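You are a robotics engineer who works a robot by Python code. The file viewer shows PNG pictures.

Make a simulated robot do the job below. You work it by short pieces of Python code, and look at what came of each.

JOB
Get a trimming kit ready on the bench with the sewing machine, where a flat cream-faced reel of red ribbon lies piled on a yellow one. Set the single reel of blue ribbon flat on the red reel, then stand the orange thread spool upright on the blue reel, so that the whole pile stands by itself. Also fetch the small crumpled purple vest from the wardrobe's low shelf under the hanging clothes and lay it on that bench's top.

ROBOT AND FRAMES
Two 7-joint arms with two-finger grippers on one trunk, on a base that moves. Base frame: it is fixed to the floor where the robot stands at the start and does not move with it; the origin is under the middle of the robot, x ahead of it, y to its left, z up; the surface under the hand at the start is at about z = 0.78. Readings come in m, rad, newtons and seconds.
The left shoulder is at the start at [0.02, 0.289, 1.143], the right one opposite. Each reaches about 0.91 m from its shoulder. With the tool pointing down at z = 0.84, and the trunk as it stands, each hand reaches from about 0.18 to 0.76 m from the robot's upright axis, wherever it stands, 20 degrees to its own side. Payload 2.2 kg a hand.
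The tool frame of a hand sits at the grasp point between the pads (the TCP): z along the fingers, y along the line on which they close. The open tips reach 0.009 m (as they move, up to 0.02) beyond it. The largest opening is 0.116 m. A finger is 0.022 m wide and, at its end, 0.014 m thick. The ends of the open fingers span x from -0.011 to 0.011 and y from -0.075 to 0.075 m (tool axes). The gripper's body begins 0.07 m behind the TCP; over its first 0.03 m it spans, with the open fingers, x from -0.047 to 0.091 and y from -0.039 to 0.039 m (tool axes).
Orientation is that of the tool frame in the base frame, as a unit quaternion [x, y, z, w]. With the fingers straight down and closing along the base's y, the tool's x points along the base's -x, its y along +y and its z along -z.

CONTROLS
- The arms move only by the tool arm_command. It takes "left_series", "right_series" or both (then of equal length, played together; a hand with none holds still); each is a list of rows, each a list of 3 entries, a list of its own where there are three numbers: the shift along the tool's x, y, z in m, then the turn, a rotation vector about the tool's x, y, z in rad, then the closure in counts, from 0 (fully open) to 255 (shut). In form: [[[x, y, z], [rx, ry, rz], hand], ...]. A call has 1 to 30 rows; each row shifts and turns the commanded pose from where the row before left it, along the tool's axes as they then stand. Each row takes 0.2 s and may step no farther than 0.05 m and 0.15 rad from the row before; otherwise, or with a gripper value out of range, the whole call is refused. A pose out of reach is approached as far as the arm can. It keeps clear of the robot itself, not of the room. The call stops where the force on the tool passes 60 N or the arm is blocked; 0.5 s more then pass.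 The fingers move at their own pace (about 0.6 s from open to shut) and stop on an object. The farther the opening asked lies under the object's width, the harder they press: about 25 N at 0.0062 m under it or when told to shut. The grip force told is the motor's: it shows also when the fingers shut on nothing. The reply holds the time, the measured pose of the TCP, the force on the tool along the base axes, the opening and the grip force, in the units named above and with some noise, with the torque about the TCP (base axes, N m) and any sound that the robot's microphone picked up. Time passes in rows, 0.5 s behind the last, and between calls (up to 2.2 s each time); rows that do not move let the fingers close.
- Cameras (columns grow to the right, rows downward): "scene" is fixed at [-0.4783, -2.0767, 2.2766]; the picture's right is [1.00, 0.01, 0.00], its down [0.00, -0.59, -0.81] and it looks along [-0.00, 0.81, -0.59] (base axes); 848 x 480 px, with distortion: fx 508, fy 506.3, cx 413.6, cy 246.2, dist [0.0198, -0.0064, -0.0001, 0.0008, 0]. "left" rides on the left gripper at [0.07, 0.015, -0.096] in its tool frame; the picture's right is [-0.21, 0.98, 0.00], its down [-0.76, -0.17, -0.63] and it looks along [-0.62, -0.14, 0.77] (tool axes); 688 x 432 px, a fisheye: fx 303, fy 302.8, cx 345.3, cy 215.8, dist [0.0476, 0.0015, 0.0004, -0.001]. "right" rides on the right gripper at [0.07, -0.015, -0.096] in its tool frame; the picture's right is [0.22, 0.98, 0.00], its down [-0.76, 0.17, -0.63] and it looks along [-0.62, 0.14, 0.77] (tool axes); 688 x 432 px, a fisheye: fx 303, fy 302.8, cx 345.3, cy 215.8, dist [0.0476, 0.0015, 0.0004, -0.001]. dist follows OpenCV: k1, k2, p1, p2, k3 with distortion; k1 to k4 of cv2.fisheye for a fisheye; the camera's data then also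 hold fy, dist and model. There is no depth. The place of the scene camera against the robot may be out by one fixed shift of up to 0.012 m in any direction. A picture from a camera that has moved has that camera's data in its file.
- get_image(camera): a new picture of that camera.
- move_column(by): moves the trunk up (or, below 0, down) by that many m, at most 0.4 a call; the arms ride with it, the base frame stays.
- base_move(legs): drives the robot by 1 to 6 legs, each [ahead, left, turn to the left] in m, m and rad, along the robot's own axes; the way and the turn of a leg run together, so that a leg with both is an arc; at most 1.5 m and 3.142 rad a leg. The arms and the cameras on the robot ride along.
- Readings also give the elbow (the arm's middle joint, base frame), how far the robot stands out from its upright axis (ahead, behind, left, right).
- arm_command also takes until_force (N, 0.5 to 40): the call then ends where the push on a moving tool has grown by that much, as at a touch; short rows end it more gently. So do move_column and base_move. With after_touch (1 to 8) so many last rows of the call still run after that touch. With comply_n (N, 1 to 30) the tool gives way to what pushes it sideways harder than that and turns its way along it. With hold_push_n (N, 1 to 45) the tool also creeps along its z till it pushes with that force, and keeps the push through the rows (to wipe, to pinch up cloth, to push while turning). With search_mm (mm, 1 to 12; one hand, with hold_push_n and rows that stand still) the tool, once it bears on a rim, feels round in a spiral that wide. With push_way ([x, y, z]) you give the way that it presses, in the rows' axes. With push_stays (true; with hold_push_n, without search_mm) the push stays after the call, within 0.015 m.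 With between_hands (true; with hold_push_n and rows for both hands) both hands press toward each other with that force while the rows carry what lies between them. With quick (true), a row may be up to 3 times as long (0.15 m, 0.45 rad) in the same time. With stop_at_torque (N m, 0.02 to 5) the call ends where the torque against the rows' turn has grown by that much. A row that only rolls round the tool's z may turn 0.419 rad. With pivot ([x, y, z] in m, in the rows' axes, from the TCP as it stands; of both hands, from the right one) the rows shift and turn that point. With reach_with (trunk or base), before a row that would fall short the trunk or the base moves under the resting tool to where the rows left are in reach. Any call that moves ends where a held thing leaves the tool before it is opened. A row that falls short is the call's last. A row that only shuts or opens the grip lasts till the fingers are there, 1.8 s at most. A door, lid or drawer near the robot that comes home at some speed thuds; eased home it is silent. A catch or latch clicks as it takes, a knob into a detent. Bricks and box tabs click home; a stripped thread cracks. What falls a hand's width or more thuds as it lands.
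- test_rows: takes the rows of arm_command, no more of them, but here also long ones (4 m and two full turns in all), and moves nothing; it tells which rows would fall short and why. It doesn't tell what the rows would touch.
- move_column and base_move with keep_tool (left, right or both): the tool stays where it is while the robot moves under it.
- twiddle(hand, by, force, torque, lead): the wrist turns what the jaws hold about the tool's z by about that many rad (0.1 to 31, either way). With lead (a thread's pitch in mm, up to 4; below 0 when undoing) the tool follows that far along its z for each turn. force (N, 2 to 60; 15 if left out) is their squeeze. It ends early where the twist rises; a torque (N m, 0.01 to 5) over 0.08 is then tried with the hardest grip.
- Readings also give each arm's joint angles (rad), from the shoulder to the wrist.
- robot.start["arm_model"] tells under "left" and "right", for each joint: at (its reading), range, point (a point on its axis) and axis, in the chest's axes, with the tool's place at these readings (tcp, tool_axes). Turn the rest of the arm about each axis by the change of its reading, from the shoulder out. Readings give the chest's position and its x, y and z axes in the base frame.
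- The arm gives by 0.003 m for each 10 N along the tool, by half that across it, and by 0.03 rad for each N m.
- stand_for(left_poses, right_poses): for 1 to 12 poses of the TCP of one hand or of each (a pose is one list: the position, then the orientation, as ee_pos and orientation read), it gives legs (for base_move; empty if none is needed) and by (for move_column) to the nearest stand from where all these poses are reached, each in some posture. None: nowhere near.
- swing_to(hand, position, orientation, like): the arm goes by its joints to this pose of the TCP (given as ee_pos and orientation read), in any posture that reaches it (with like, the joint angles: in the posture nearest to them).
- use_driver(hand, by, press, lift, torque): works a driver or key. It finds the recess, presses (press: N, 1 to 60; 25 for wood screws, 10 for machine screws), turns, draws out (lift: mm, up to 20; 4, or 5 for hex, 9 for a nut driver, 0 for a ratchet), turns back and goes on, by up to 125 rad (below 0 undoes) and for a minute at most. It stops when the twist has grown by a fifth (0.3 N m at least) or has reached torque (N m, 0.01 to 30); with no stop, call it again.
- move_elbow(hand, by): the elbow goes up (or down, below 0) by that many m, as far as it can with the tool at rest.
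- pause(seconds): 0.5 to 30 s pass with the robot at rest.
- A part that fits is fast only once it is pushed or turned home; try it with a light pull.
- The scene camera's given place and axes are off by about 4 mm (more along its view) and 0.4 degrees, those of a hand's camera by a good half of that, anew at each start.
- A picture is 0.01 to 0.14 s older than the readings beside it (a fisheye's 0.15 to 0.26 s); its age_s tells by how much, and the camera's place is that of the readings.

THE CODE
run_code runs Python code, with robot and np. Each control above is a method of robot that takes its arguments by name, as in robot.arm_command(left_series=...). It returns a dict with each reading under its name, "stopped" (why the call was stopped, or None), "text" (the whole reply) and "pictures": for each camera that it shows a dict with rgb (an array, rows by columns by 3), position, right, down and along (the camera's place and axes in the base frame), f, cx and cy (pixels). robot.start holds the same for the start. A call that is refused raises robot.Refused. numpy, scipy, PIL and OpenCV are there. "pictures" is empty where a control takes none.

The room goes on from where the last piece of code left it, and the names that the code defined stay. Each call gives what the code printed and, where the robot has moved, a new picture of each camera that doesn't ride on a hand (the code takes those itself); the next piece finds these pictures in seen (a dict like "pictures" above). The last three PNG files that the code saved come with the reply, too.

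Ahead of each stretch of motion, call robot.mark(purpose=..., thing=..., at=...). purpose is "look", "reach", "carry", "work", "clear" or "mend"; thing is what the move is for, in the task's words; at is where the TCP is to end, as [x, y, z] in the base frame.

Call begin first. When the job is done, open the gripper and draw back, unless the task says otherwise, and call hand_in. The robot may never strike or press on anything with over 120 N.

Request:
begin()

```text
The code runs in /workdir/runs/start0.
t: 0.0
left_ee_pos: [0.471, 0.0569, 1.0704]
left_orientation: [-0.001, 1.0, 0.0, -0.001]
left_force: [0.0, -0.1, -0.1]
left_ft_torque: [-0.01, 0.01, 0.01]
left_opening: 0.1144
left_grasp_force: 0.0
left_joint angles: [2.595, -0.08, 0.576, 1.653, -0.274, -0.997, 0.691]
left_elbow: [0.2307, 0.2435, 1.4378]
right_ee_pos: [0.3444, -0.2085, 1.0376]
right_orientation: [-0.001, 1.0, 0.001, -0.001]
right_force: [0.2, -0.7, -0.3]
right_ft_torque: [-0.02, 0.02, 0.02]
right_opening: 0.1145
right_grasp_force: 0.0
right_joint angles: [2.84, 0.274, 0.447, 2.295, -0.557, -0.757, 0.796]
right_elbow: [0.1514, -0.3744, 1.4719]
trunk travel left (down, up): [-0.286, 0.204]
robot x, y, heading: [0.0006, -0.0027, -0.003]
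stands out: [0.528, 0.274, 0.349, 0.448]
chest position: [0.0035, -0.0022, 1.1412]
chest axes: [[1.0, 0.0, -0.0033], [0.0, 1.0, 0.0012], [0.0033, -0.0012, 1.0]]
at 0 s; pictures: scene
```

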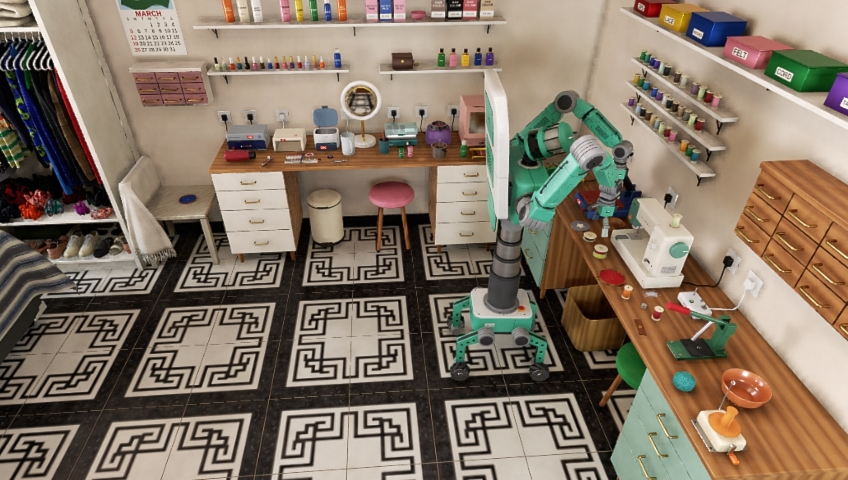

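```python
from PIL import Image
import cv2, os
print(robot.start.keys())
for k,v in robot.start.items():
    if k not in('pictures','text'): print(k,v)
def save(p,name,scale=1,crop=None):
    im=Image.fromarray(p['rgb'] if isinstance(p,dict) else p)
    if crop: im=im.crop(crop)
    if scale!=1: im=im.resize((int(im.width*scale),int(im.height*scale)),Image.LANCZOS)
    im.save(name)
S=robot.get_image(camera='scene');print(S.keys())
S0=S['pictures']['scene']
print({k:v for k,v in S0.items() if k!='rgb'})
L0=robot.get_image(camera='left')['pictures']['left']
R0=robot.get_image(camera='right')['pictures']['right']
print({k:v for k,v in L0.items() if k!='rgb'})
save(S0,'s.png',2);save(L0,'l.png',2);save(R0,'r.png',2)
```

```text
dict_keys(['stopped', 'text', 't', 'left_ee_pos', 'left_orientation', 'left_force', 'left_ft_torque', 'left_opening', 'left_grasp_force', 'left_joint angles', 'left_elbow', 'right_ee_pos', 'right_orientation', 'right_force', 'right_ft_torque', 'right_opening', 'right_grasp_force', 'right_joint angles', 'right_elbow', 'trunk travel left (down, up)', 'robot x, y, heading', 'stands out', 'chest position', 'chest axes', 'pictures', 'arm_model'])
stopped None
t 0.0
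left_ee_pos [0.471, 0.0569, 1.0704]
left_orientation [-0.001, 1.0, 0.0, -0.001]
left_force [0.0, -0.1, -0.1]
left_ft_torque [-0.01, 0.01, 0.01]
left_opening 0.1144
left_grasp_force 0.0
left_joint angles [2.595, -0.08, 0.576, 1.653, -0.274, -0.997, 0.691]
left_elbow [0.2307, 0.2435, 1.4378]
right_ee_pos [0.3444, -0.2085, 1.0376]
right_orientation [-0.001, 1.0, 0.001, -0.001]
right_force [0.2, -0.7, -0.3]
right_ft_torque [-0.02, 0.02, 0.02]
right_opening 0.1145
right_grasp_force 0.0
right_joint angles [2.84, 0.274, 0.447, 2.295, -0.557, -0.757, 0.796]
right_elbow [0.1514, -0.3744, 1.4719]
trunk travel left (down, up) [-0.286, 0.204]
robot x, y, heading [0.0006, -0.0027, -0.003]
stands out [0.528, 0.274, 0.349, 0.448]
chest position [0.0035, -0.0022, 1.1412]
chest axes [[1.0, 0.0, -0.0033], [0.0, 1.0, 0.0012], [0.0033, -0.0012, 1.0]]
arm_model {'left': {'at': [2.59478, -0.08046, 0.57613, 1.65335, -0.27367, -0.99606, 0.69028], 'range': [[-1.15192, 2.96706], [-0.40143, 2.56563], [-2.56563, 2.56563], [0.03491, 2.51327], [-2.86234, 2.86234], [-2.00713, 2.00713], [-3.00197, 3.00197]], 'point': [[0.0162, 0.217, 0.0008], [0.0162, 0.2899, 0.0007], [0.0725, 0.2813, 0.0939], [0.2255, 0.244, 0.2966], [0.3133, 0.1826, 0.264], [0.4619, 0.0603, 0.1408], [0.4622, 0.0603, 0.0858]], 'axis': [[0.0, -1.0, 0.0012], [-0.8559, 0.0006, 0.5171], [-0.5154, 0.0794, -0.8532], [0.5012, 0.8356, -0.225], [-0.6502, 0.5352, 0.5393], [-0.6368, -0.771, -0.0027], [-0.0057, 0.0013, 1.0]], 'slides': [False, False, False, False, False, False, False], 'tcp': [0.463, 0.0601, -0.0668], 'tool_axes': [[-1.0, 0.0, -0.0057], [0.0001, 1.0, -0.0013], [0.0057, -0.0013, -1.0]]}, 'right': {'at': [2.84, 0.27454, 0.44733, 2.29476, -0.55606, -0.75747, 0.79657], 'range': [[-1.15192, 2.96706], [-0.40143, 2.56563], [-2.56563, 2.56563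], [0.03491, 2.51327], [-2.86234, 2.86234], [-2.00713, 2.00713], [-3.00197, 3.00197]], 'point': [[0.0162, -0.2143, 0.0013], [0.0162, -0.2872, 0.0014], [0.0471, -0.3167, 0.1019], [0.1471, -0.3725, 0.3317], [0.2244, -0.3174, 0.2722], [0.335, -0.2054, 0.1066], [0.3353, -0.2054, 0.0516]], 'axis': [[0.0, -1.0, 0.0012], [0.9559, -0.0003, -0.2938], [0.2828, -0.27, 0.9204], [-0.3416, 0.8683, 0.3597], [0.4842, 0.4906, -0.7244], [0.7153, -0.6988, 0.0049], [0.0057, -0.0012, -1.0]], 'slides': [False, False, False, False, False, False, False], 'tcp': [0.3362, -0.2056, -0.101], 'tool_axes': [[-1.0, -0.0005, -0.0057], [-0.0005, 1.0, -0.0012], [0.0057, -0.0012, -1.0]]}}
dict_keys(['stopped', 'text', 'taken', 'pictures'])
{'position': array([-0.4783, -2.0767,  2.2766]), 'right': array([1.    , 0.0059, 0.    ]), 'down': array([ 0.0034, -0.5874, -0.8093]), 'along': array([-0.0047,  0.8092, -0.5874]), 'f': 508.0, 'cx': 413.6, 'cy': 246.2, 'fy': 506.3, 'dist': array([ 0.0198, -0.0064, -0.0001,  0.0008,  0.    ]), 'model': 'radial', 'age_s': 0.034}
{'position': array([0.4004, 0.0721, 1.1674]), 'right': array([0.2141, 0.9768, 0.0017]), 'down': array([ 0.7565, -0.167 ,  0.6323]), 'along': array([ 0.6179, -0.1341, -0.7747]), 'f': 303.0, 'cx': 345.3, 'cy': 215.8, 'fy': 302.8, 'dist': array([ 0.0476,  0.0015,  0.0004, -0.001 ]), 'model': 'fisheye', 'age_s': 0.179}
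at 0 s; pictures: s.png, l.png, r.png
```

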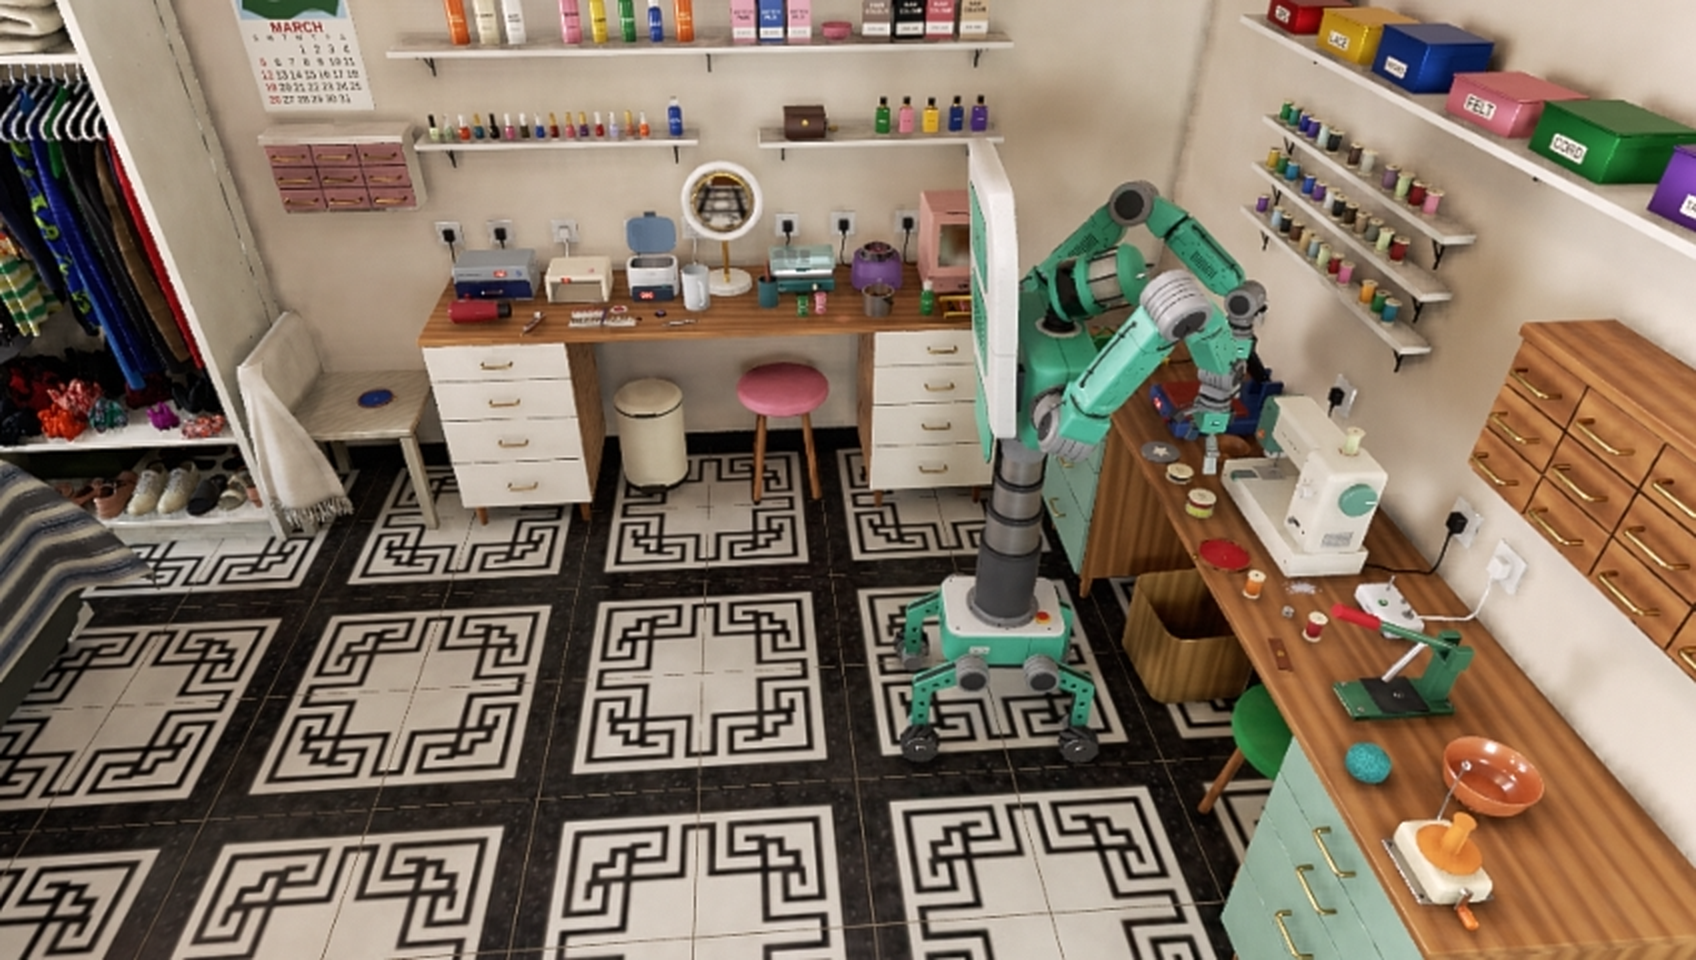

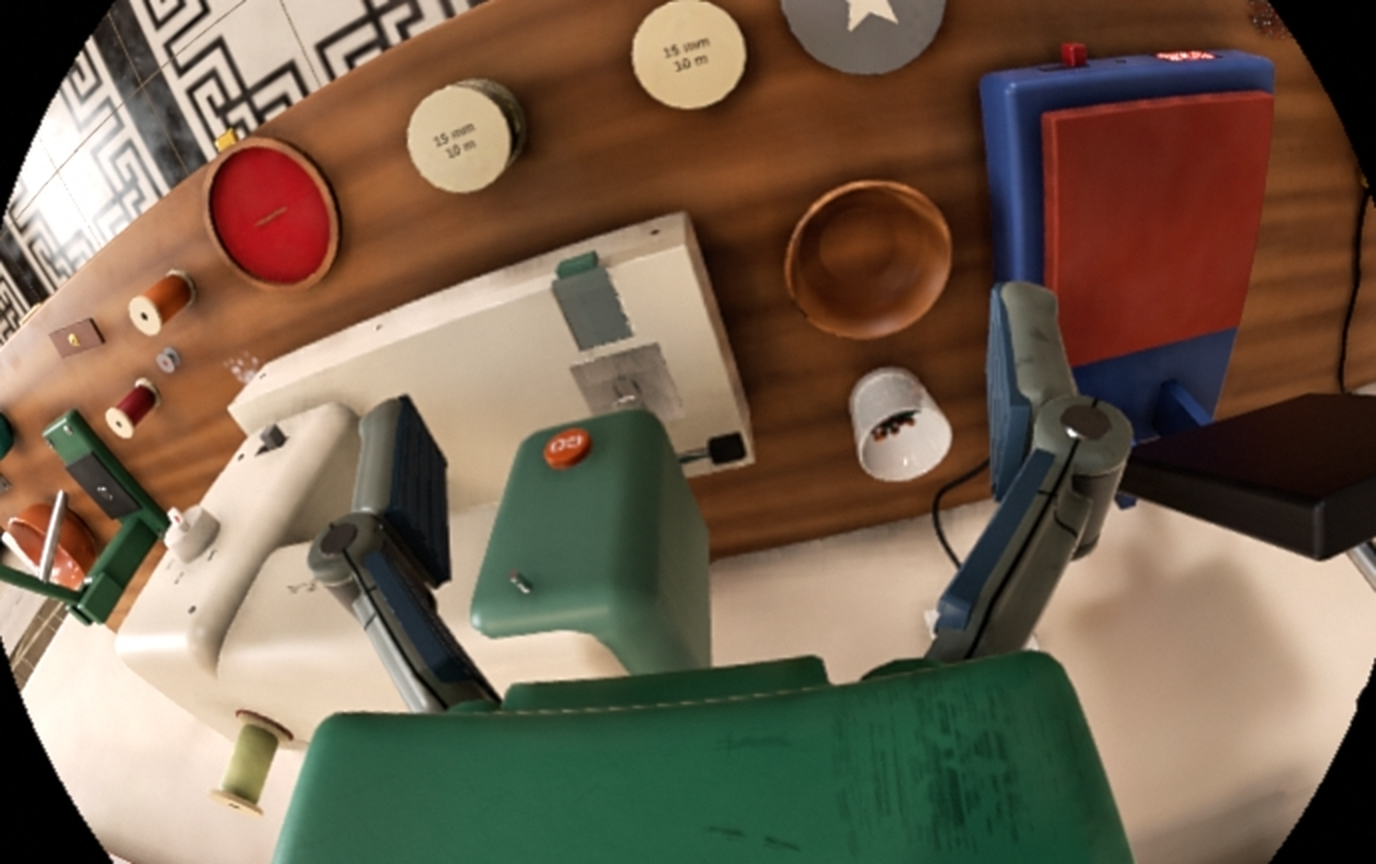

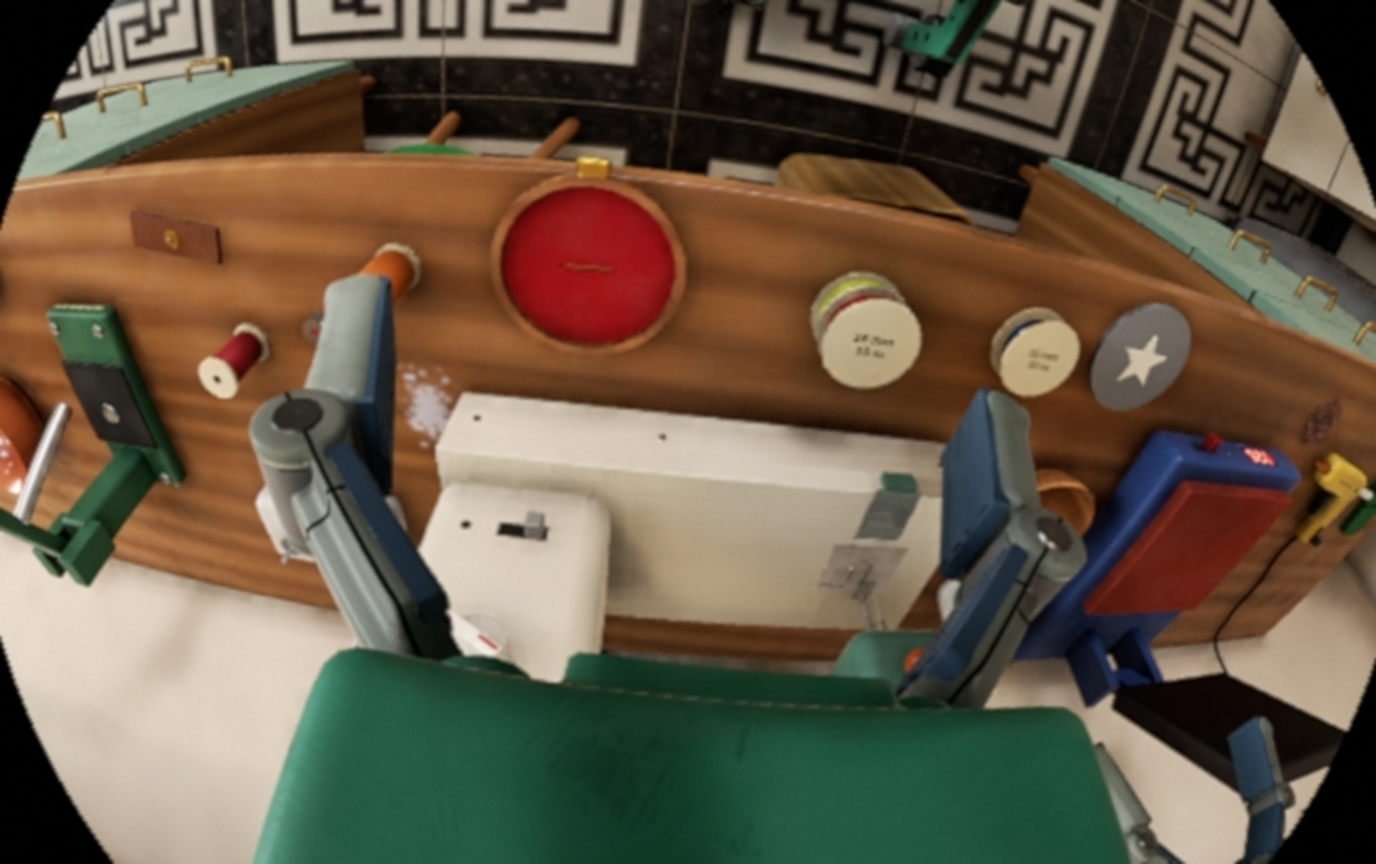

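```python
from scipy.spatial.transform import Rotation as Rot
from scipy.optimize import least_squares
def KM(p): return np.array([[p['f'],0,p['cx']],[0,p['fy'],p['cy']],[0,0,1.]])
def RM(p): return np.array([p['right'],p['down'],p['along']])
def ray(p,uv):
    pt=np.array(uv,float).reshape(-1,1,2)
    if p['model']=='fisheye': n=cv2.fisheye.undistortPoints(pt,KM(p),np.array(p['dist'],float))
    else: n=cv2.undistortPoints(pt,KM(p),np.array(p['dist'],float))
    n=n.reshape(-1,2); d=np.c_[n,np.ones(len(n))]@RM(p)
    d/=np.linalg.norm(d,axis=1)[:,None]
    return d[0] if np.ndim(uv)==1 else d
def proj(p,X):
    X=np.array(X,float); c=(X.reshape(-1,3)-p['position'])@RM(p).T
    if p['model']=='fisheye':
        r=np.hypot(c[:,0],c[:,1]); th=np.arctan2(r,c[:,2]); k=p['dist']
        td=th*(1+k[0]*th**2+k[1]*th**4+k[2]*th**6+k[3]*th**8)
        uv=np.c_[p['f']*td*c[:,0]/np.maximum(r,1e-9)+p['cx'],p['fy']*td*c[:,1]/np.maximum(r,1e-9)+p['cy']]
    else:
        uv=cv2.projectPoints(c.reshape(-1,1,3),np.zeros(3),np.zeros(3),KM(p),np.array(p['dist'],float))[0].reshape(-1,2)
    return uv[0] if X.ndim==1 else uv
def onz(p,uv,z):
    d=ray(p,uv); o=np.array(p['position'])
    if d.ndim==1: return o+d*(z-o[2])/d[2]
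    return o+d*((z-o[2])/d[:,2])[:,None]
def onax(p,uv,ax,val):
    d=ray(p,uv); o=np.array(p['position']); return o+d*(val-o[ax])/d[ax]
def tri(obs):
    A=np.zeros((3,3));b=np.zeros(3)
    for p,uv in obs:
        d=ray(p,uv);M=np.eye(3)-np.outer(d,d);A+=M;b+=M@p['position']
    X=np.linalg.solve(A,b)
    return X,[np.round(proj(p,X)-uv,1) for p,uv in obs]
def zoom(p,box,name,s=6,pts=None,grid=10):
    x0,y0,x1,y1=box
    rgb=p['rgb'] if isinstance(p,dict) else p
    im=cv2.resize(np.ascontiguousarray(rgb[y0:y1,x0:x1]),None,fx=s,fy=s,interpolation=cv2.INTER_CUBIC)
    if grid:
        for x in range((x0//grid+1)*grid,x1,grid):
            X=int((x-x0+.5)*s);cv2.line(im,(X,0),(X,8),(0,255,255),1);cv2.putText(im,str(x),(X-12,20),0,0.4,(0,255,255),1)
        for y in range((y0//grid+1)*grid,y1,grid):
            Y=int((y-y0+.5)*s);cv2.line(im,(0,Y),(8,Y),(0,255,255),1);cv2.putText(im,str(y),(10,Y+4),0,0.4,(0,255,255),1)
    if pts is not None:
        for u,v in np.array(pts).reshape(-1,2):
            cv2.circle(im,(int((u-x0+.5)*s),int((v-y0+.5)*s)),1,(0,255,0),-1)
    if name: Image.fromarray(im).save(name)
    return im
np.set_printoptions(precision=4,suppress=True)
zoom(L0,(190,0,390,110),'a.png',7)
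zoom(R0,(390,120,560,215),'b.png',8)
zoom(S0,(560,205,690,335),'c.png',8)
print(tri([(L0,(230,69)),(R0,(435,171)),(S0,(600.5,248))]))
print(tri([(L0,(344,27)),(R0,(519.5,179)),(S0,(589.5,235.5))]))
print(tri([(L0,(72,157)),(S0,(628,288))]))
```

```text
(array([ 0.4296, -0.0725,  0.8132]), [array([-1.2, -5.7]), array([ 3. , -1.6]), array([2.4, 0.3])])
(array([0.4197, 0.0681, 0.7905]), [array([ 0.9, -6.3]), array([ 1.1, -2.1]), array([2.3, 0.1])])
(array([ 0.4525, -0.3818,  0.8264]), [array([-0.7, -4.7]), array([ 1.9, -0.3])])
at 0 s; pictures: a.png, b.png, c.png
```

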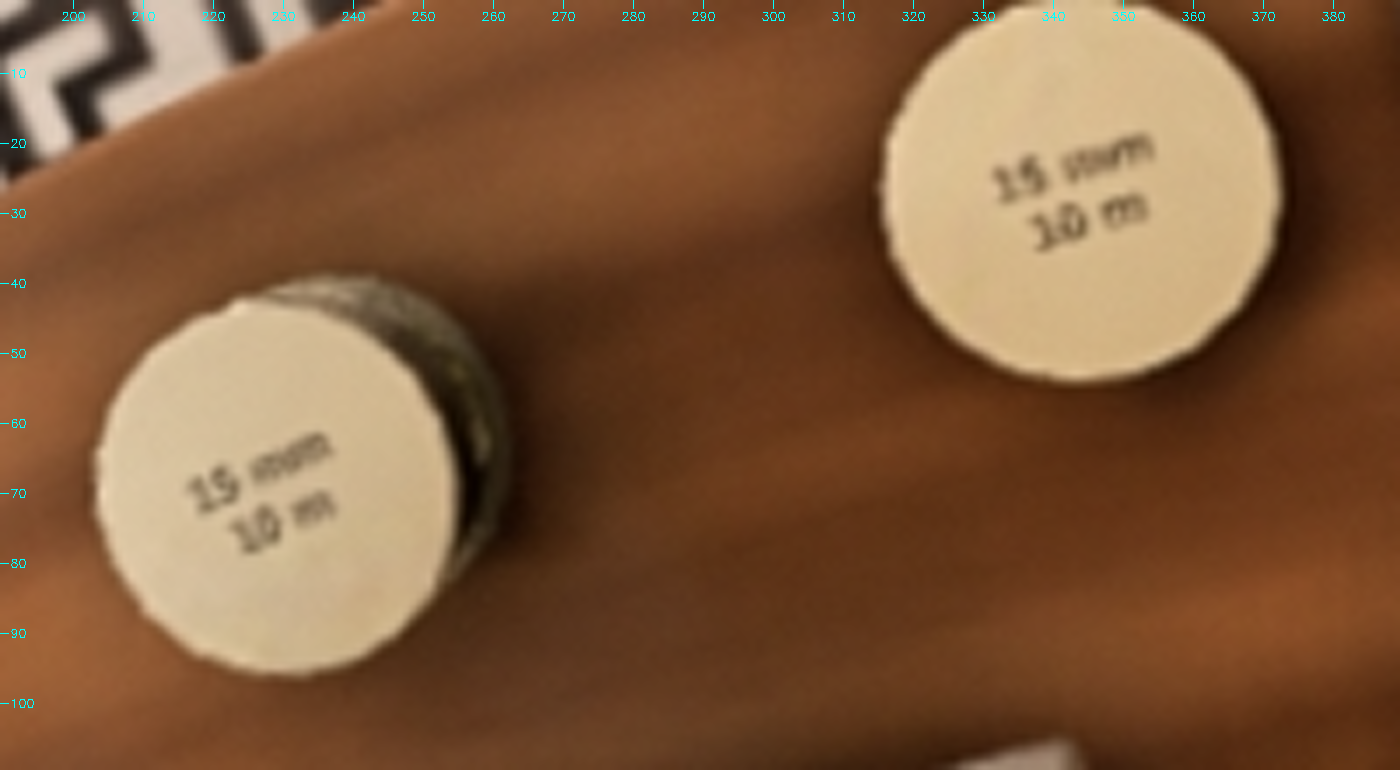

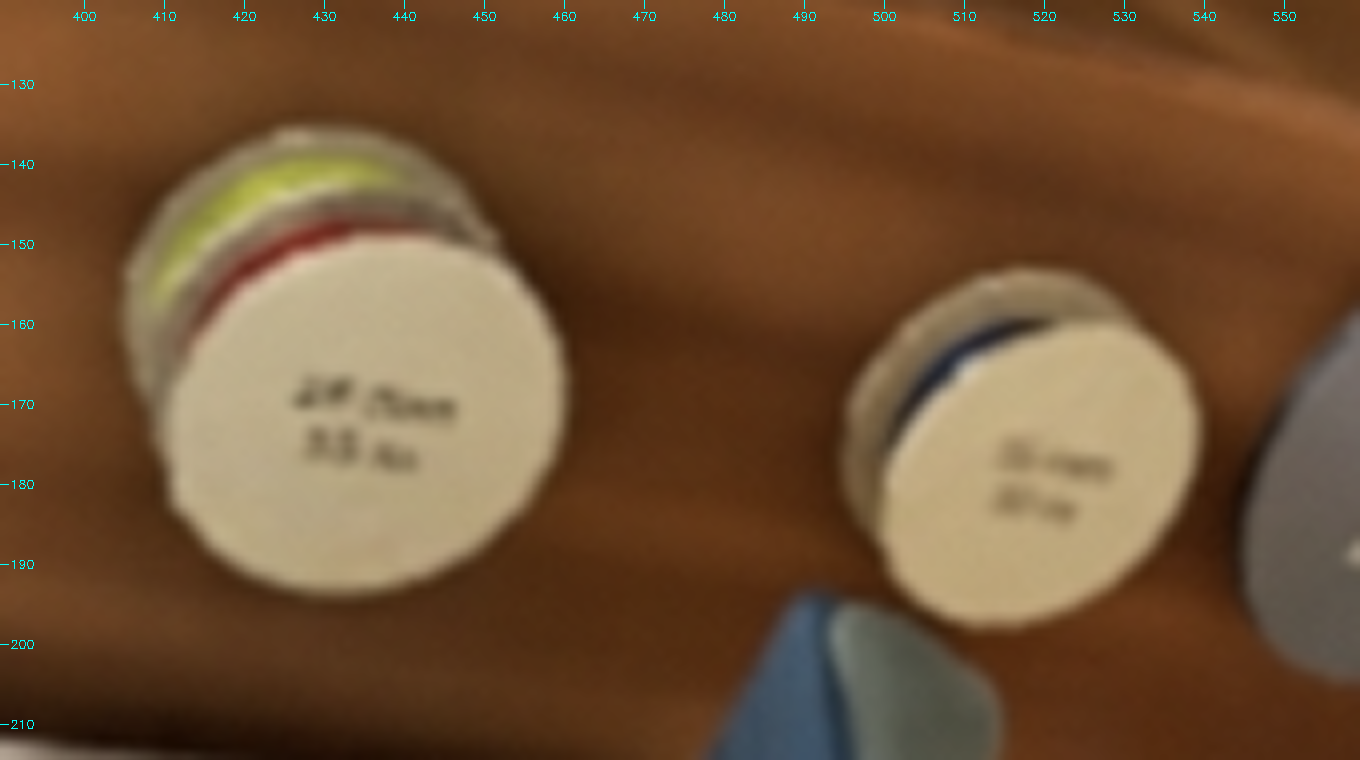

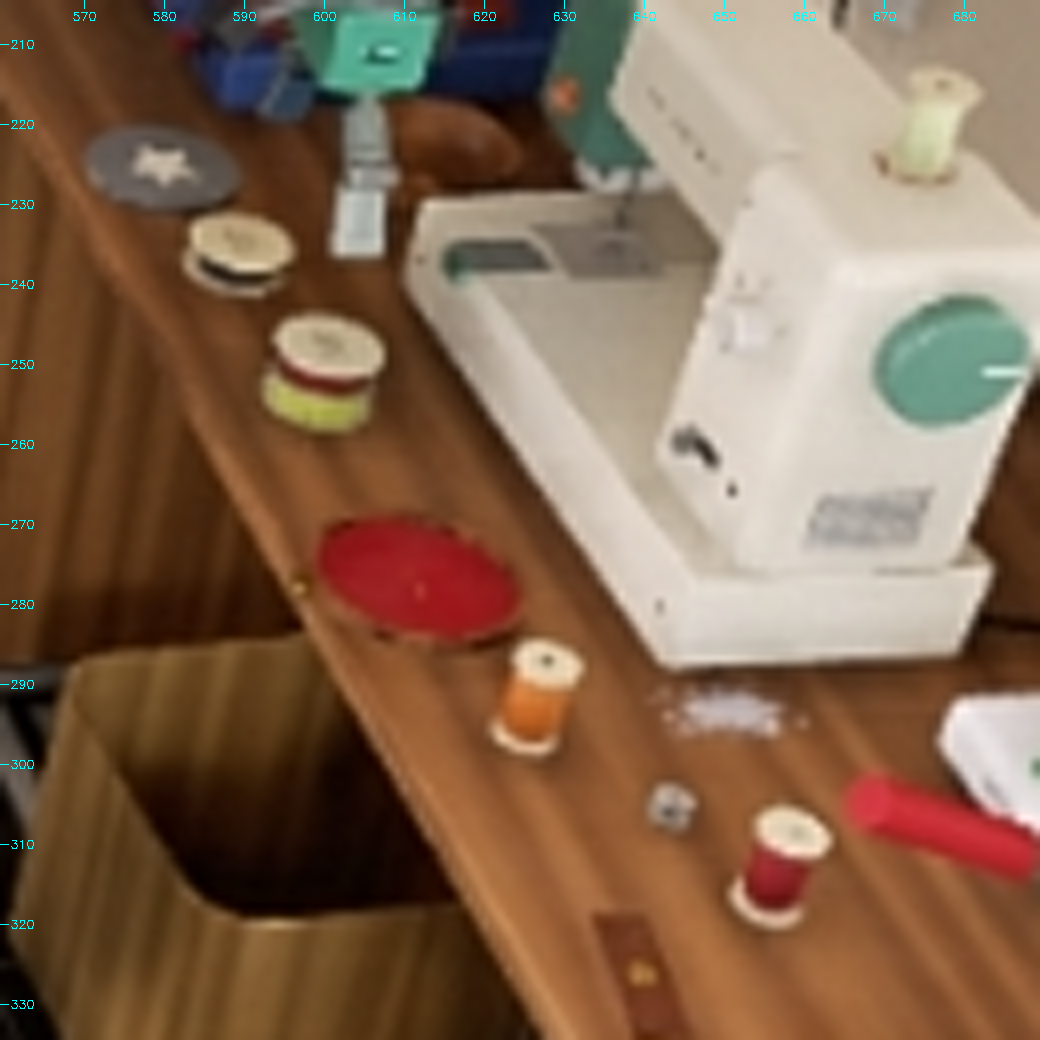

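```python
print('pile',tri([(L0,(229.3,69.3)),(R0,(435,171.5))]))
print('blue',tri([(L0,(344,26.6)),(R0,(519.5,179))]))
print('redspool',tri([(L0,(59.5,210.5)),(R0,(108.5,189.3))]))
print('machine dot',tri([(L0,(189.5,163.3)),(R0,(331,218.3))]))
print('machine dot2',tri([(L0,(131,188)),(R0,(238.3,208.8))]))
print('stud',tri([(L0,(37,170)),(R0,(85.5,119.5))]))
print('hoop',tri([(L0,(135.7,107.8)),(R0,(294,133.3))]))
zoom(L0,(20,120,140,230),'a.png',9)
zoom(R0,(60,90,250,230),'b.png',7)
zoom(S0,(0,130,200,300),'c.png',7)
```

```text
pile (array([ 0.4356, -0.0747,  0.8114]), [array([ 0.2, -1.1]), array([-0.6,  0.8])])
blue (array([0.4245, 0.0663, 0.7921]), [array([ 0.3, -1.6]), array([-0.9,  0.9])])
redspool (array([ 0.5402, -0.519 ,  0.8279]), [array([-0.,  0.]), array([-0.,  0.])])
machine dot (array([ 0.5409, -0.1876,  0.8089]), [array([ 0.2, -0.9]), array([-0.5,  0.8])])
machine dot2 (array([ 0.5508, -0.3184,  0.8103]), [array([ 0.2, -0.8]), array([-0.5,  0.9])])
stud (array([ 0.4561, -0.5781,  0.7812]), [array([ 0.1, -0.4]), array([-0.3,  0.5])])
hoop (array([ 0.4403, -0.2565,  0.775 ]), [array([ 0.1, -1. ]), array([-0.7,  1. ])])
at 0 s; pictures: a.png, b.png, c.png
```

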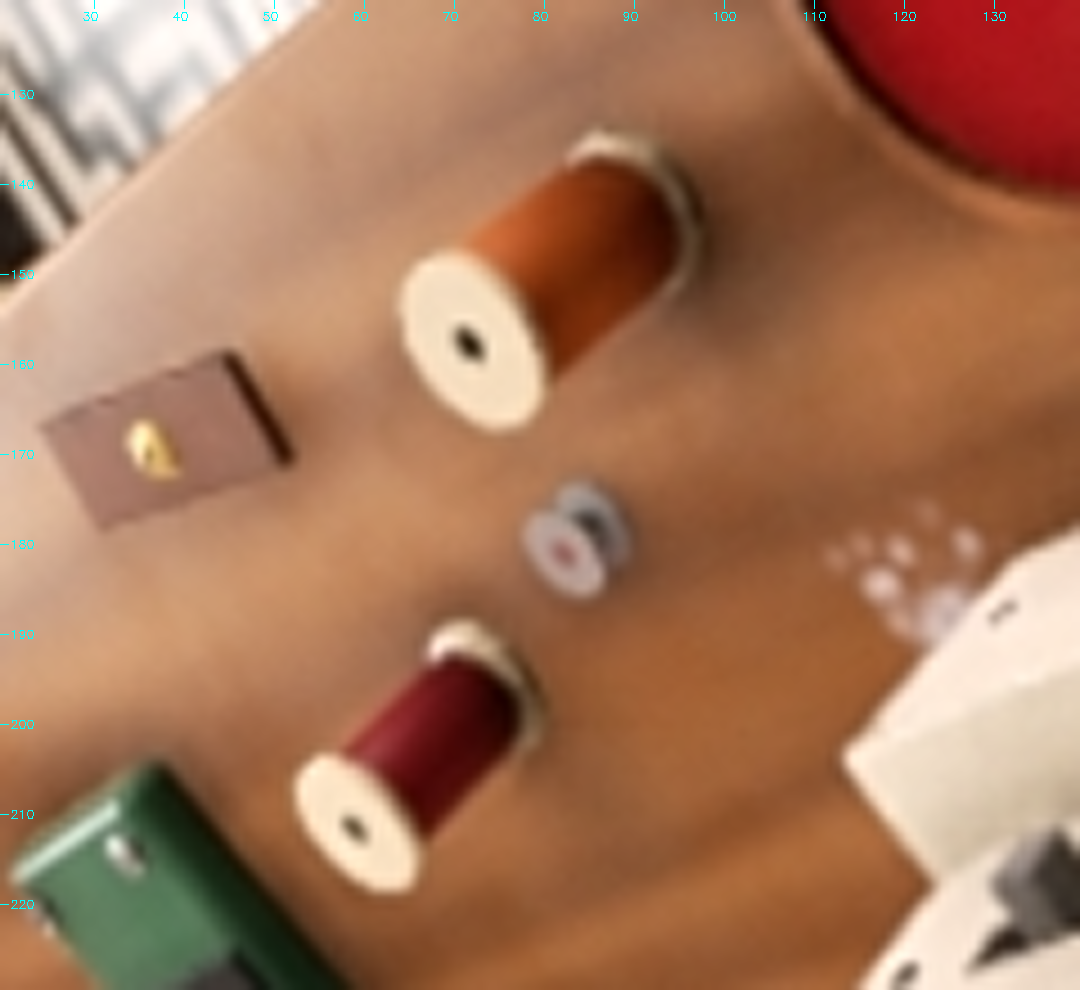

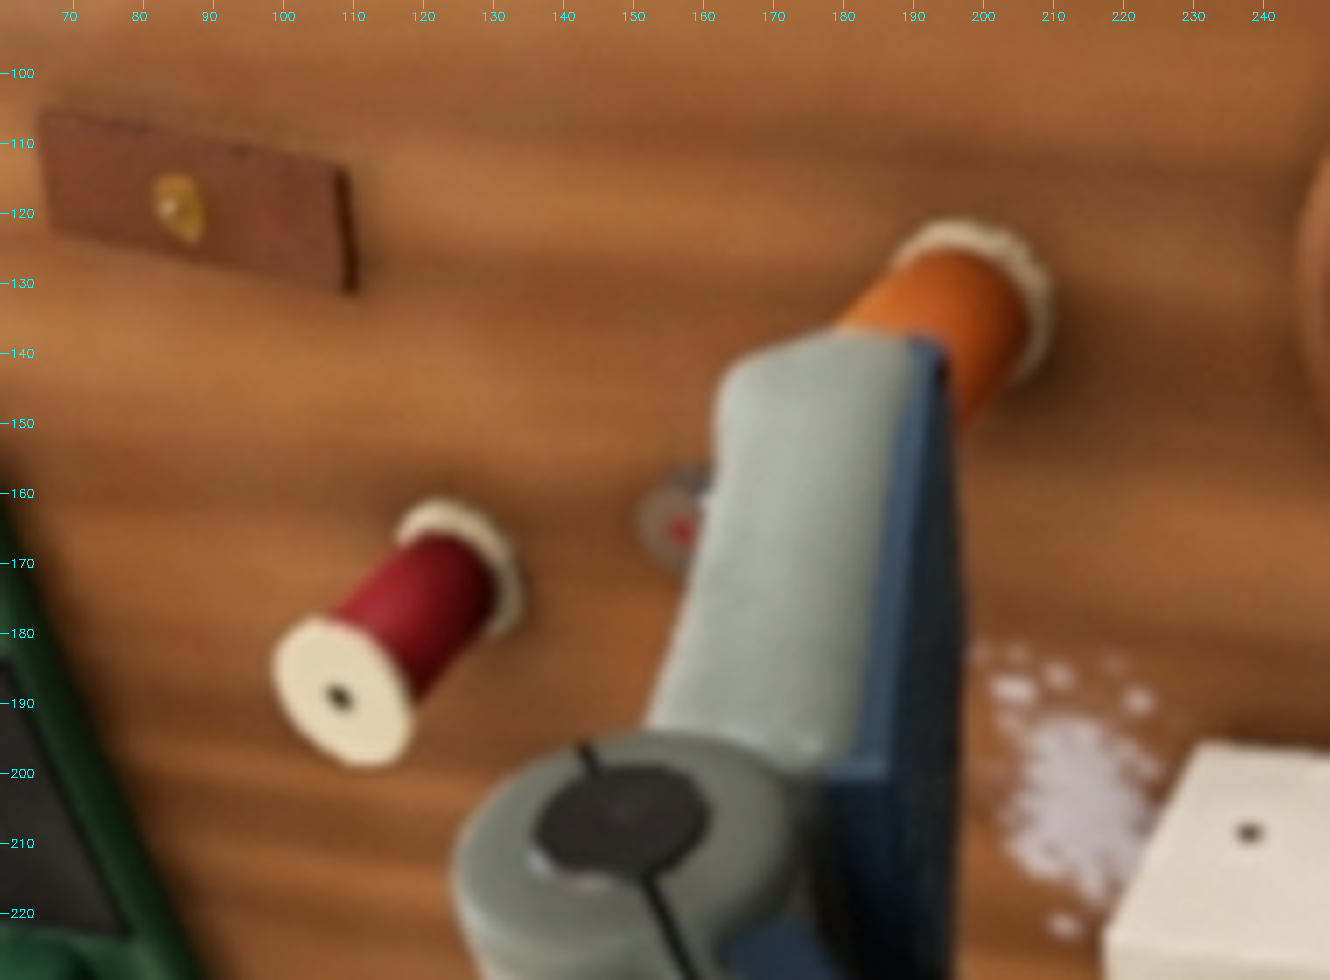

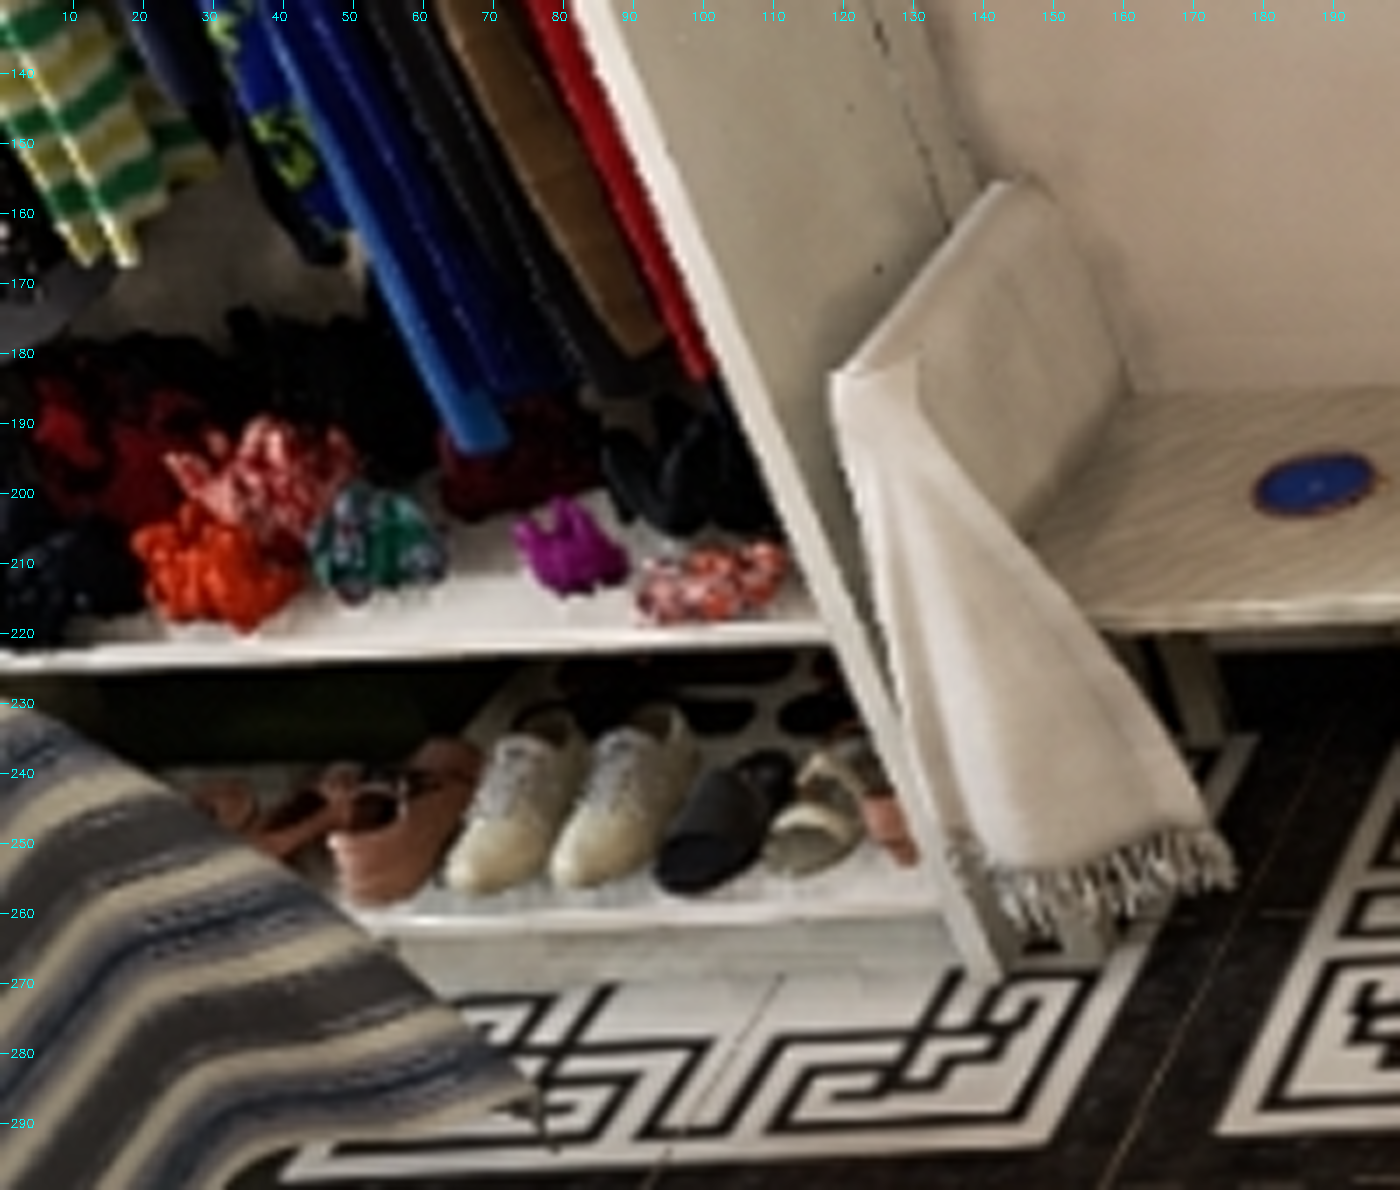

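```python
def ortho(p,z,xr,yr,res,name=None,step=0.05):
    # picture: up = +x, left = +y
    xs=np.arange(xr[1],xr[0],-res); ys=np.arange(yr[1],yr[0],-res)
    YY,XX=np.meshgrid(ys,xs)
    P=np.c_[XX.ravel(),YY.ravel(),np.full(XX.size,z)]
    uv=proj(p,P).astype(np.float32)
    im=cv2.remap(p['rgb'],uv[:,0].reshape(XX.shape),uv[:,1].reshape(XX.shape),cv2.INTER_CUBIC)
    ov=im.copy()
    for x in np.arange(np.ceil(xr[0]/step)*step,xr[1],step):
        r=int(round((xr[1]-x)/res));cv2.line(ov,(0,r),(im.shape[1],r),(0,255,255),1)
    for y in np.arange(np.ceil(yr[0]/step)*step,yr[1],step):
        c=int(round((yr[1]-y)/res));cv2.line(ov,(c,0),(c,im.shape[0]),(0,255,255),1)
    im=cv2.addWeighted(im,.7,ov,.3,0)
    for x in np.arange(np.ceil(xr[0]/step)*step,xr[1],step):
        r=int(round((xr[1]-x)/res));cv2.putText(im,'%.2f'%x,(2,r-2),0,0.4,(0,255,255),1)
    for y in np.arange(np.ceil(yr[0]/step)*step,yr[1],step):
        c=int(round((yr[1]-y)/res));cv2.putText(im,'%.2f'%y,(c+2,12),0,0.4,(0,255,255),1)
    if name: Image.fromarray(im).save(name)
    return im
ortho(R0,0.774,(0.28,0.8),(-0.75,0.35),0.00075,'a.png')
ortho(L0,0.774,(0.28,0.8),(-0.5,0.6),0.00075,'b.png')
ortho(S0,0.0,(-3.4,0.9),(-1.5,1.6),0.003,'c.png',step=0.2)
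def edgepts(p,c,r0,r1,angs,sign=-1):
    g=p['rgb'].astype(np.float32)[:,:,1]
    out=[]
    for a in angs:
        rs=np.arange(r0,r1,0.2); u=(c[0]+rs*np.cos(a)).astype(np.float32); v=(c[1]+rs*np.sin(a)).astype(np.float32)
        if v.min()<0: continue
        s=cv2.remap(g,u[None],v[None],cv2.INTER_CUBIC)[0]
        d=np.convolve(np.gradient(s)*sign,np.ones(5)/5,'same');i=np.argmax(d)
        out.append((u[i],v[i]))
    return np.array(out)
def circfit(p,pts,z):
    P=onz(p,pts,z)[:,:2]
    r=least_squares(lambda q:np.linalg.norm(P-q[:2],axis=1)-q[2],[*P.mean(0),0.03],loss='cauchy',f_scale=0.0004)
    return r.x,np.median(np.abs(r.fun))
A=np.linspace(0,2*np.pi,60,endpoint=False)
for z in (0.79,0.795,0.80):
    print('blue',z,circfit(L0,edgepts(L0,(344,26.6),20,33,A),z),circfit(R0,edgepts(R0,(519.5,179),12,26,A),z))
for z in (0.81,0.815,0.82):
    print('pile',z,circfit(L0,edgepts(L0,(229.3,69.3),20,33,A),z),circfit(R0,edgepts(R0,(435,171.5),17,30,A),z))
for z in (0.82,0.825,0.83): print(onz(L0,(71.7,157.6),z))
print(onz(R0,(198,133),0.778))
```

```text
blue 0.79 (array([0.4266, 0.0654, 0.0327]), np.float64(9.168073742958638e-05)) (array([0.4242, 0.0697, 0.0333]), np.float64(0.0003133266965788181))
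blue 0.795 (array([0.4262, 0.0655, 0.0322]), np.float64(9.054619335890912e-05)) (array([0.422 , 0.0654, 0.0328]), np.float64(0.0003082794799903546))
blue 0.8 (array([0.4259, 0.0656, 0.0318]), np.float64(8.940850390789373e-05)) (array([0.4198, 0.0611, 0.0323]), np.float64(0.0003034722288516138))
pile 0.81 (array([ 0.4375, -0.0773,  0.0327]), np.float64(0.0001375653278111802)) (array([ 0.4358, -0.0725,  0.0331]), np.float64(0.00022217079793236671))
pile 0.815 (array([ 0.4369, -0.0753,  0.0323]), np.float64(0.00013589102900111658)) (array([ 0.4333, -0.0749,  0.0326]), np.float64(0.000218600362159007))
pile 0.82 (array([ 0.4364, -0.0732,  0.0318]), np.float64(0.00013421098373489482)) (array([ 0.4308, -0.0772,  0.0321]), np.float64(0.00021502893259765787))
[ 0.4617 -0.3972  0.82  ]
[ 0.4608 -0.3905  0.825 ]
[ 0.46   -0.3837  0.83  ]
[ 0.458  -0.3854  0.778 ]
at 0 s; pictures: a.png, b.png, c.png
```

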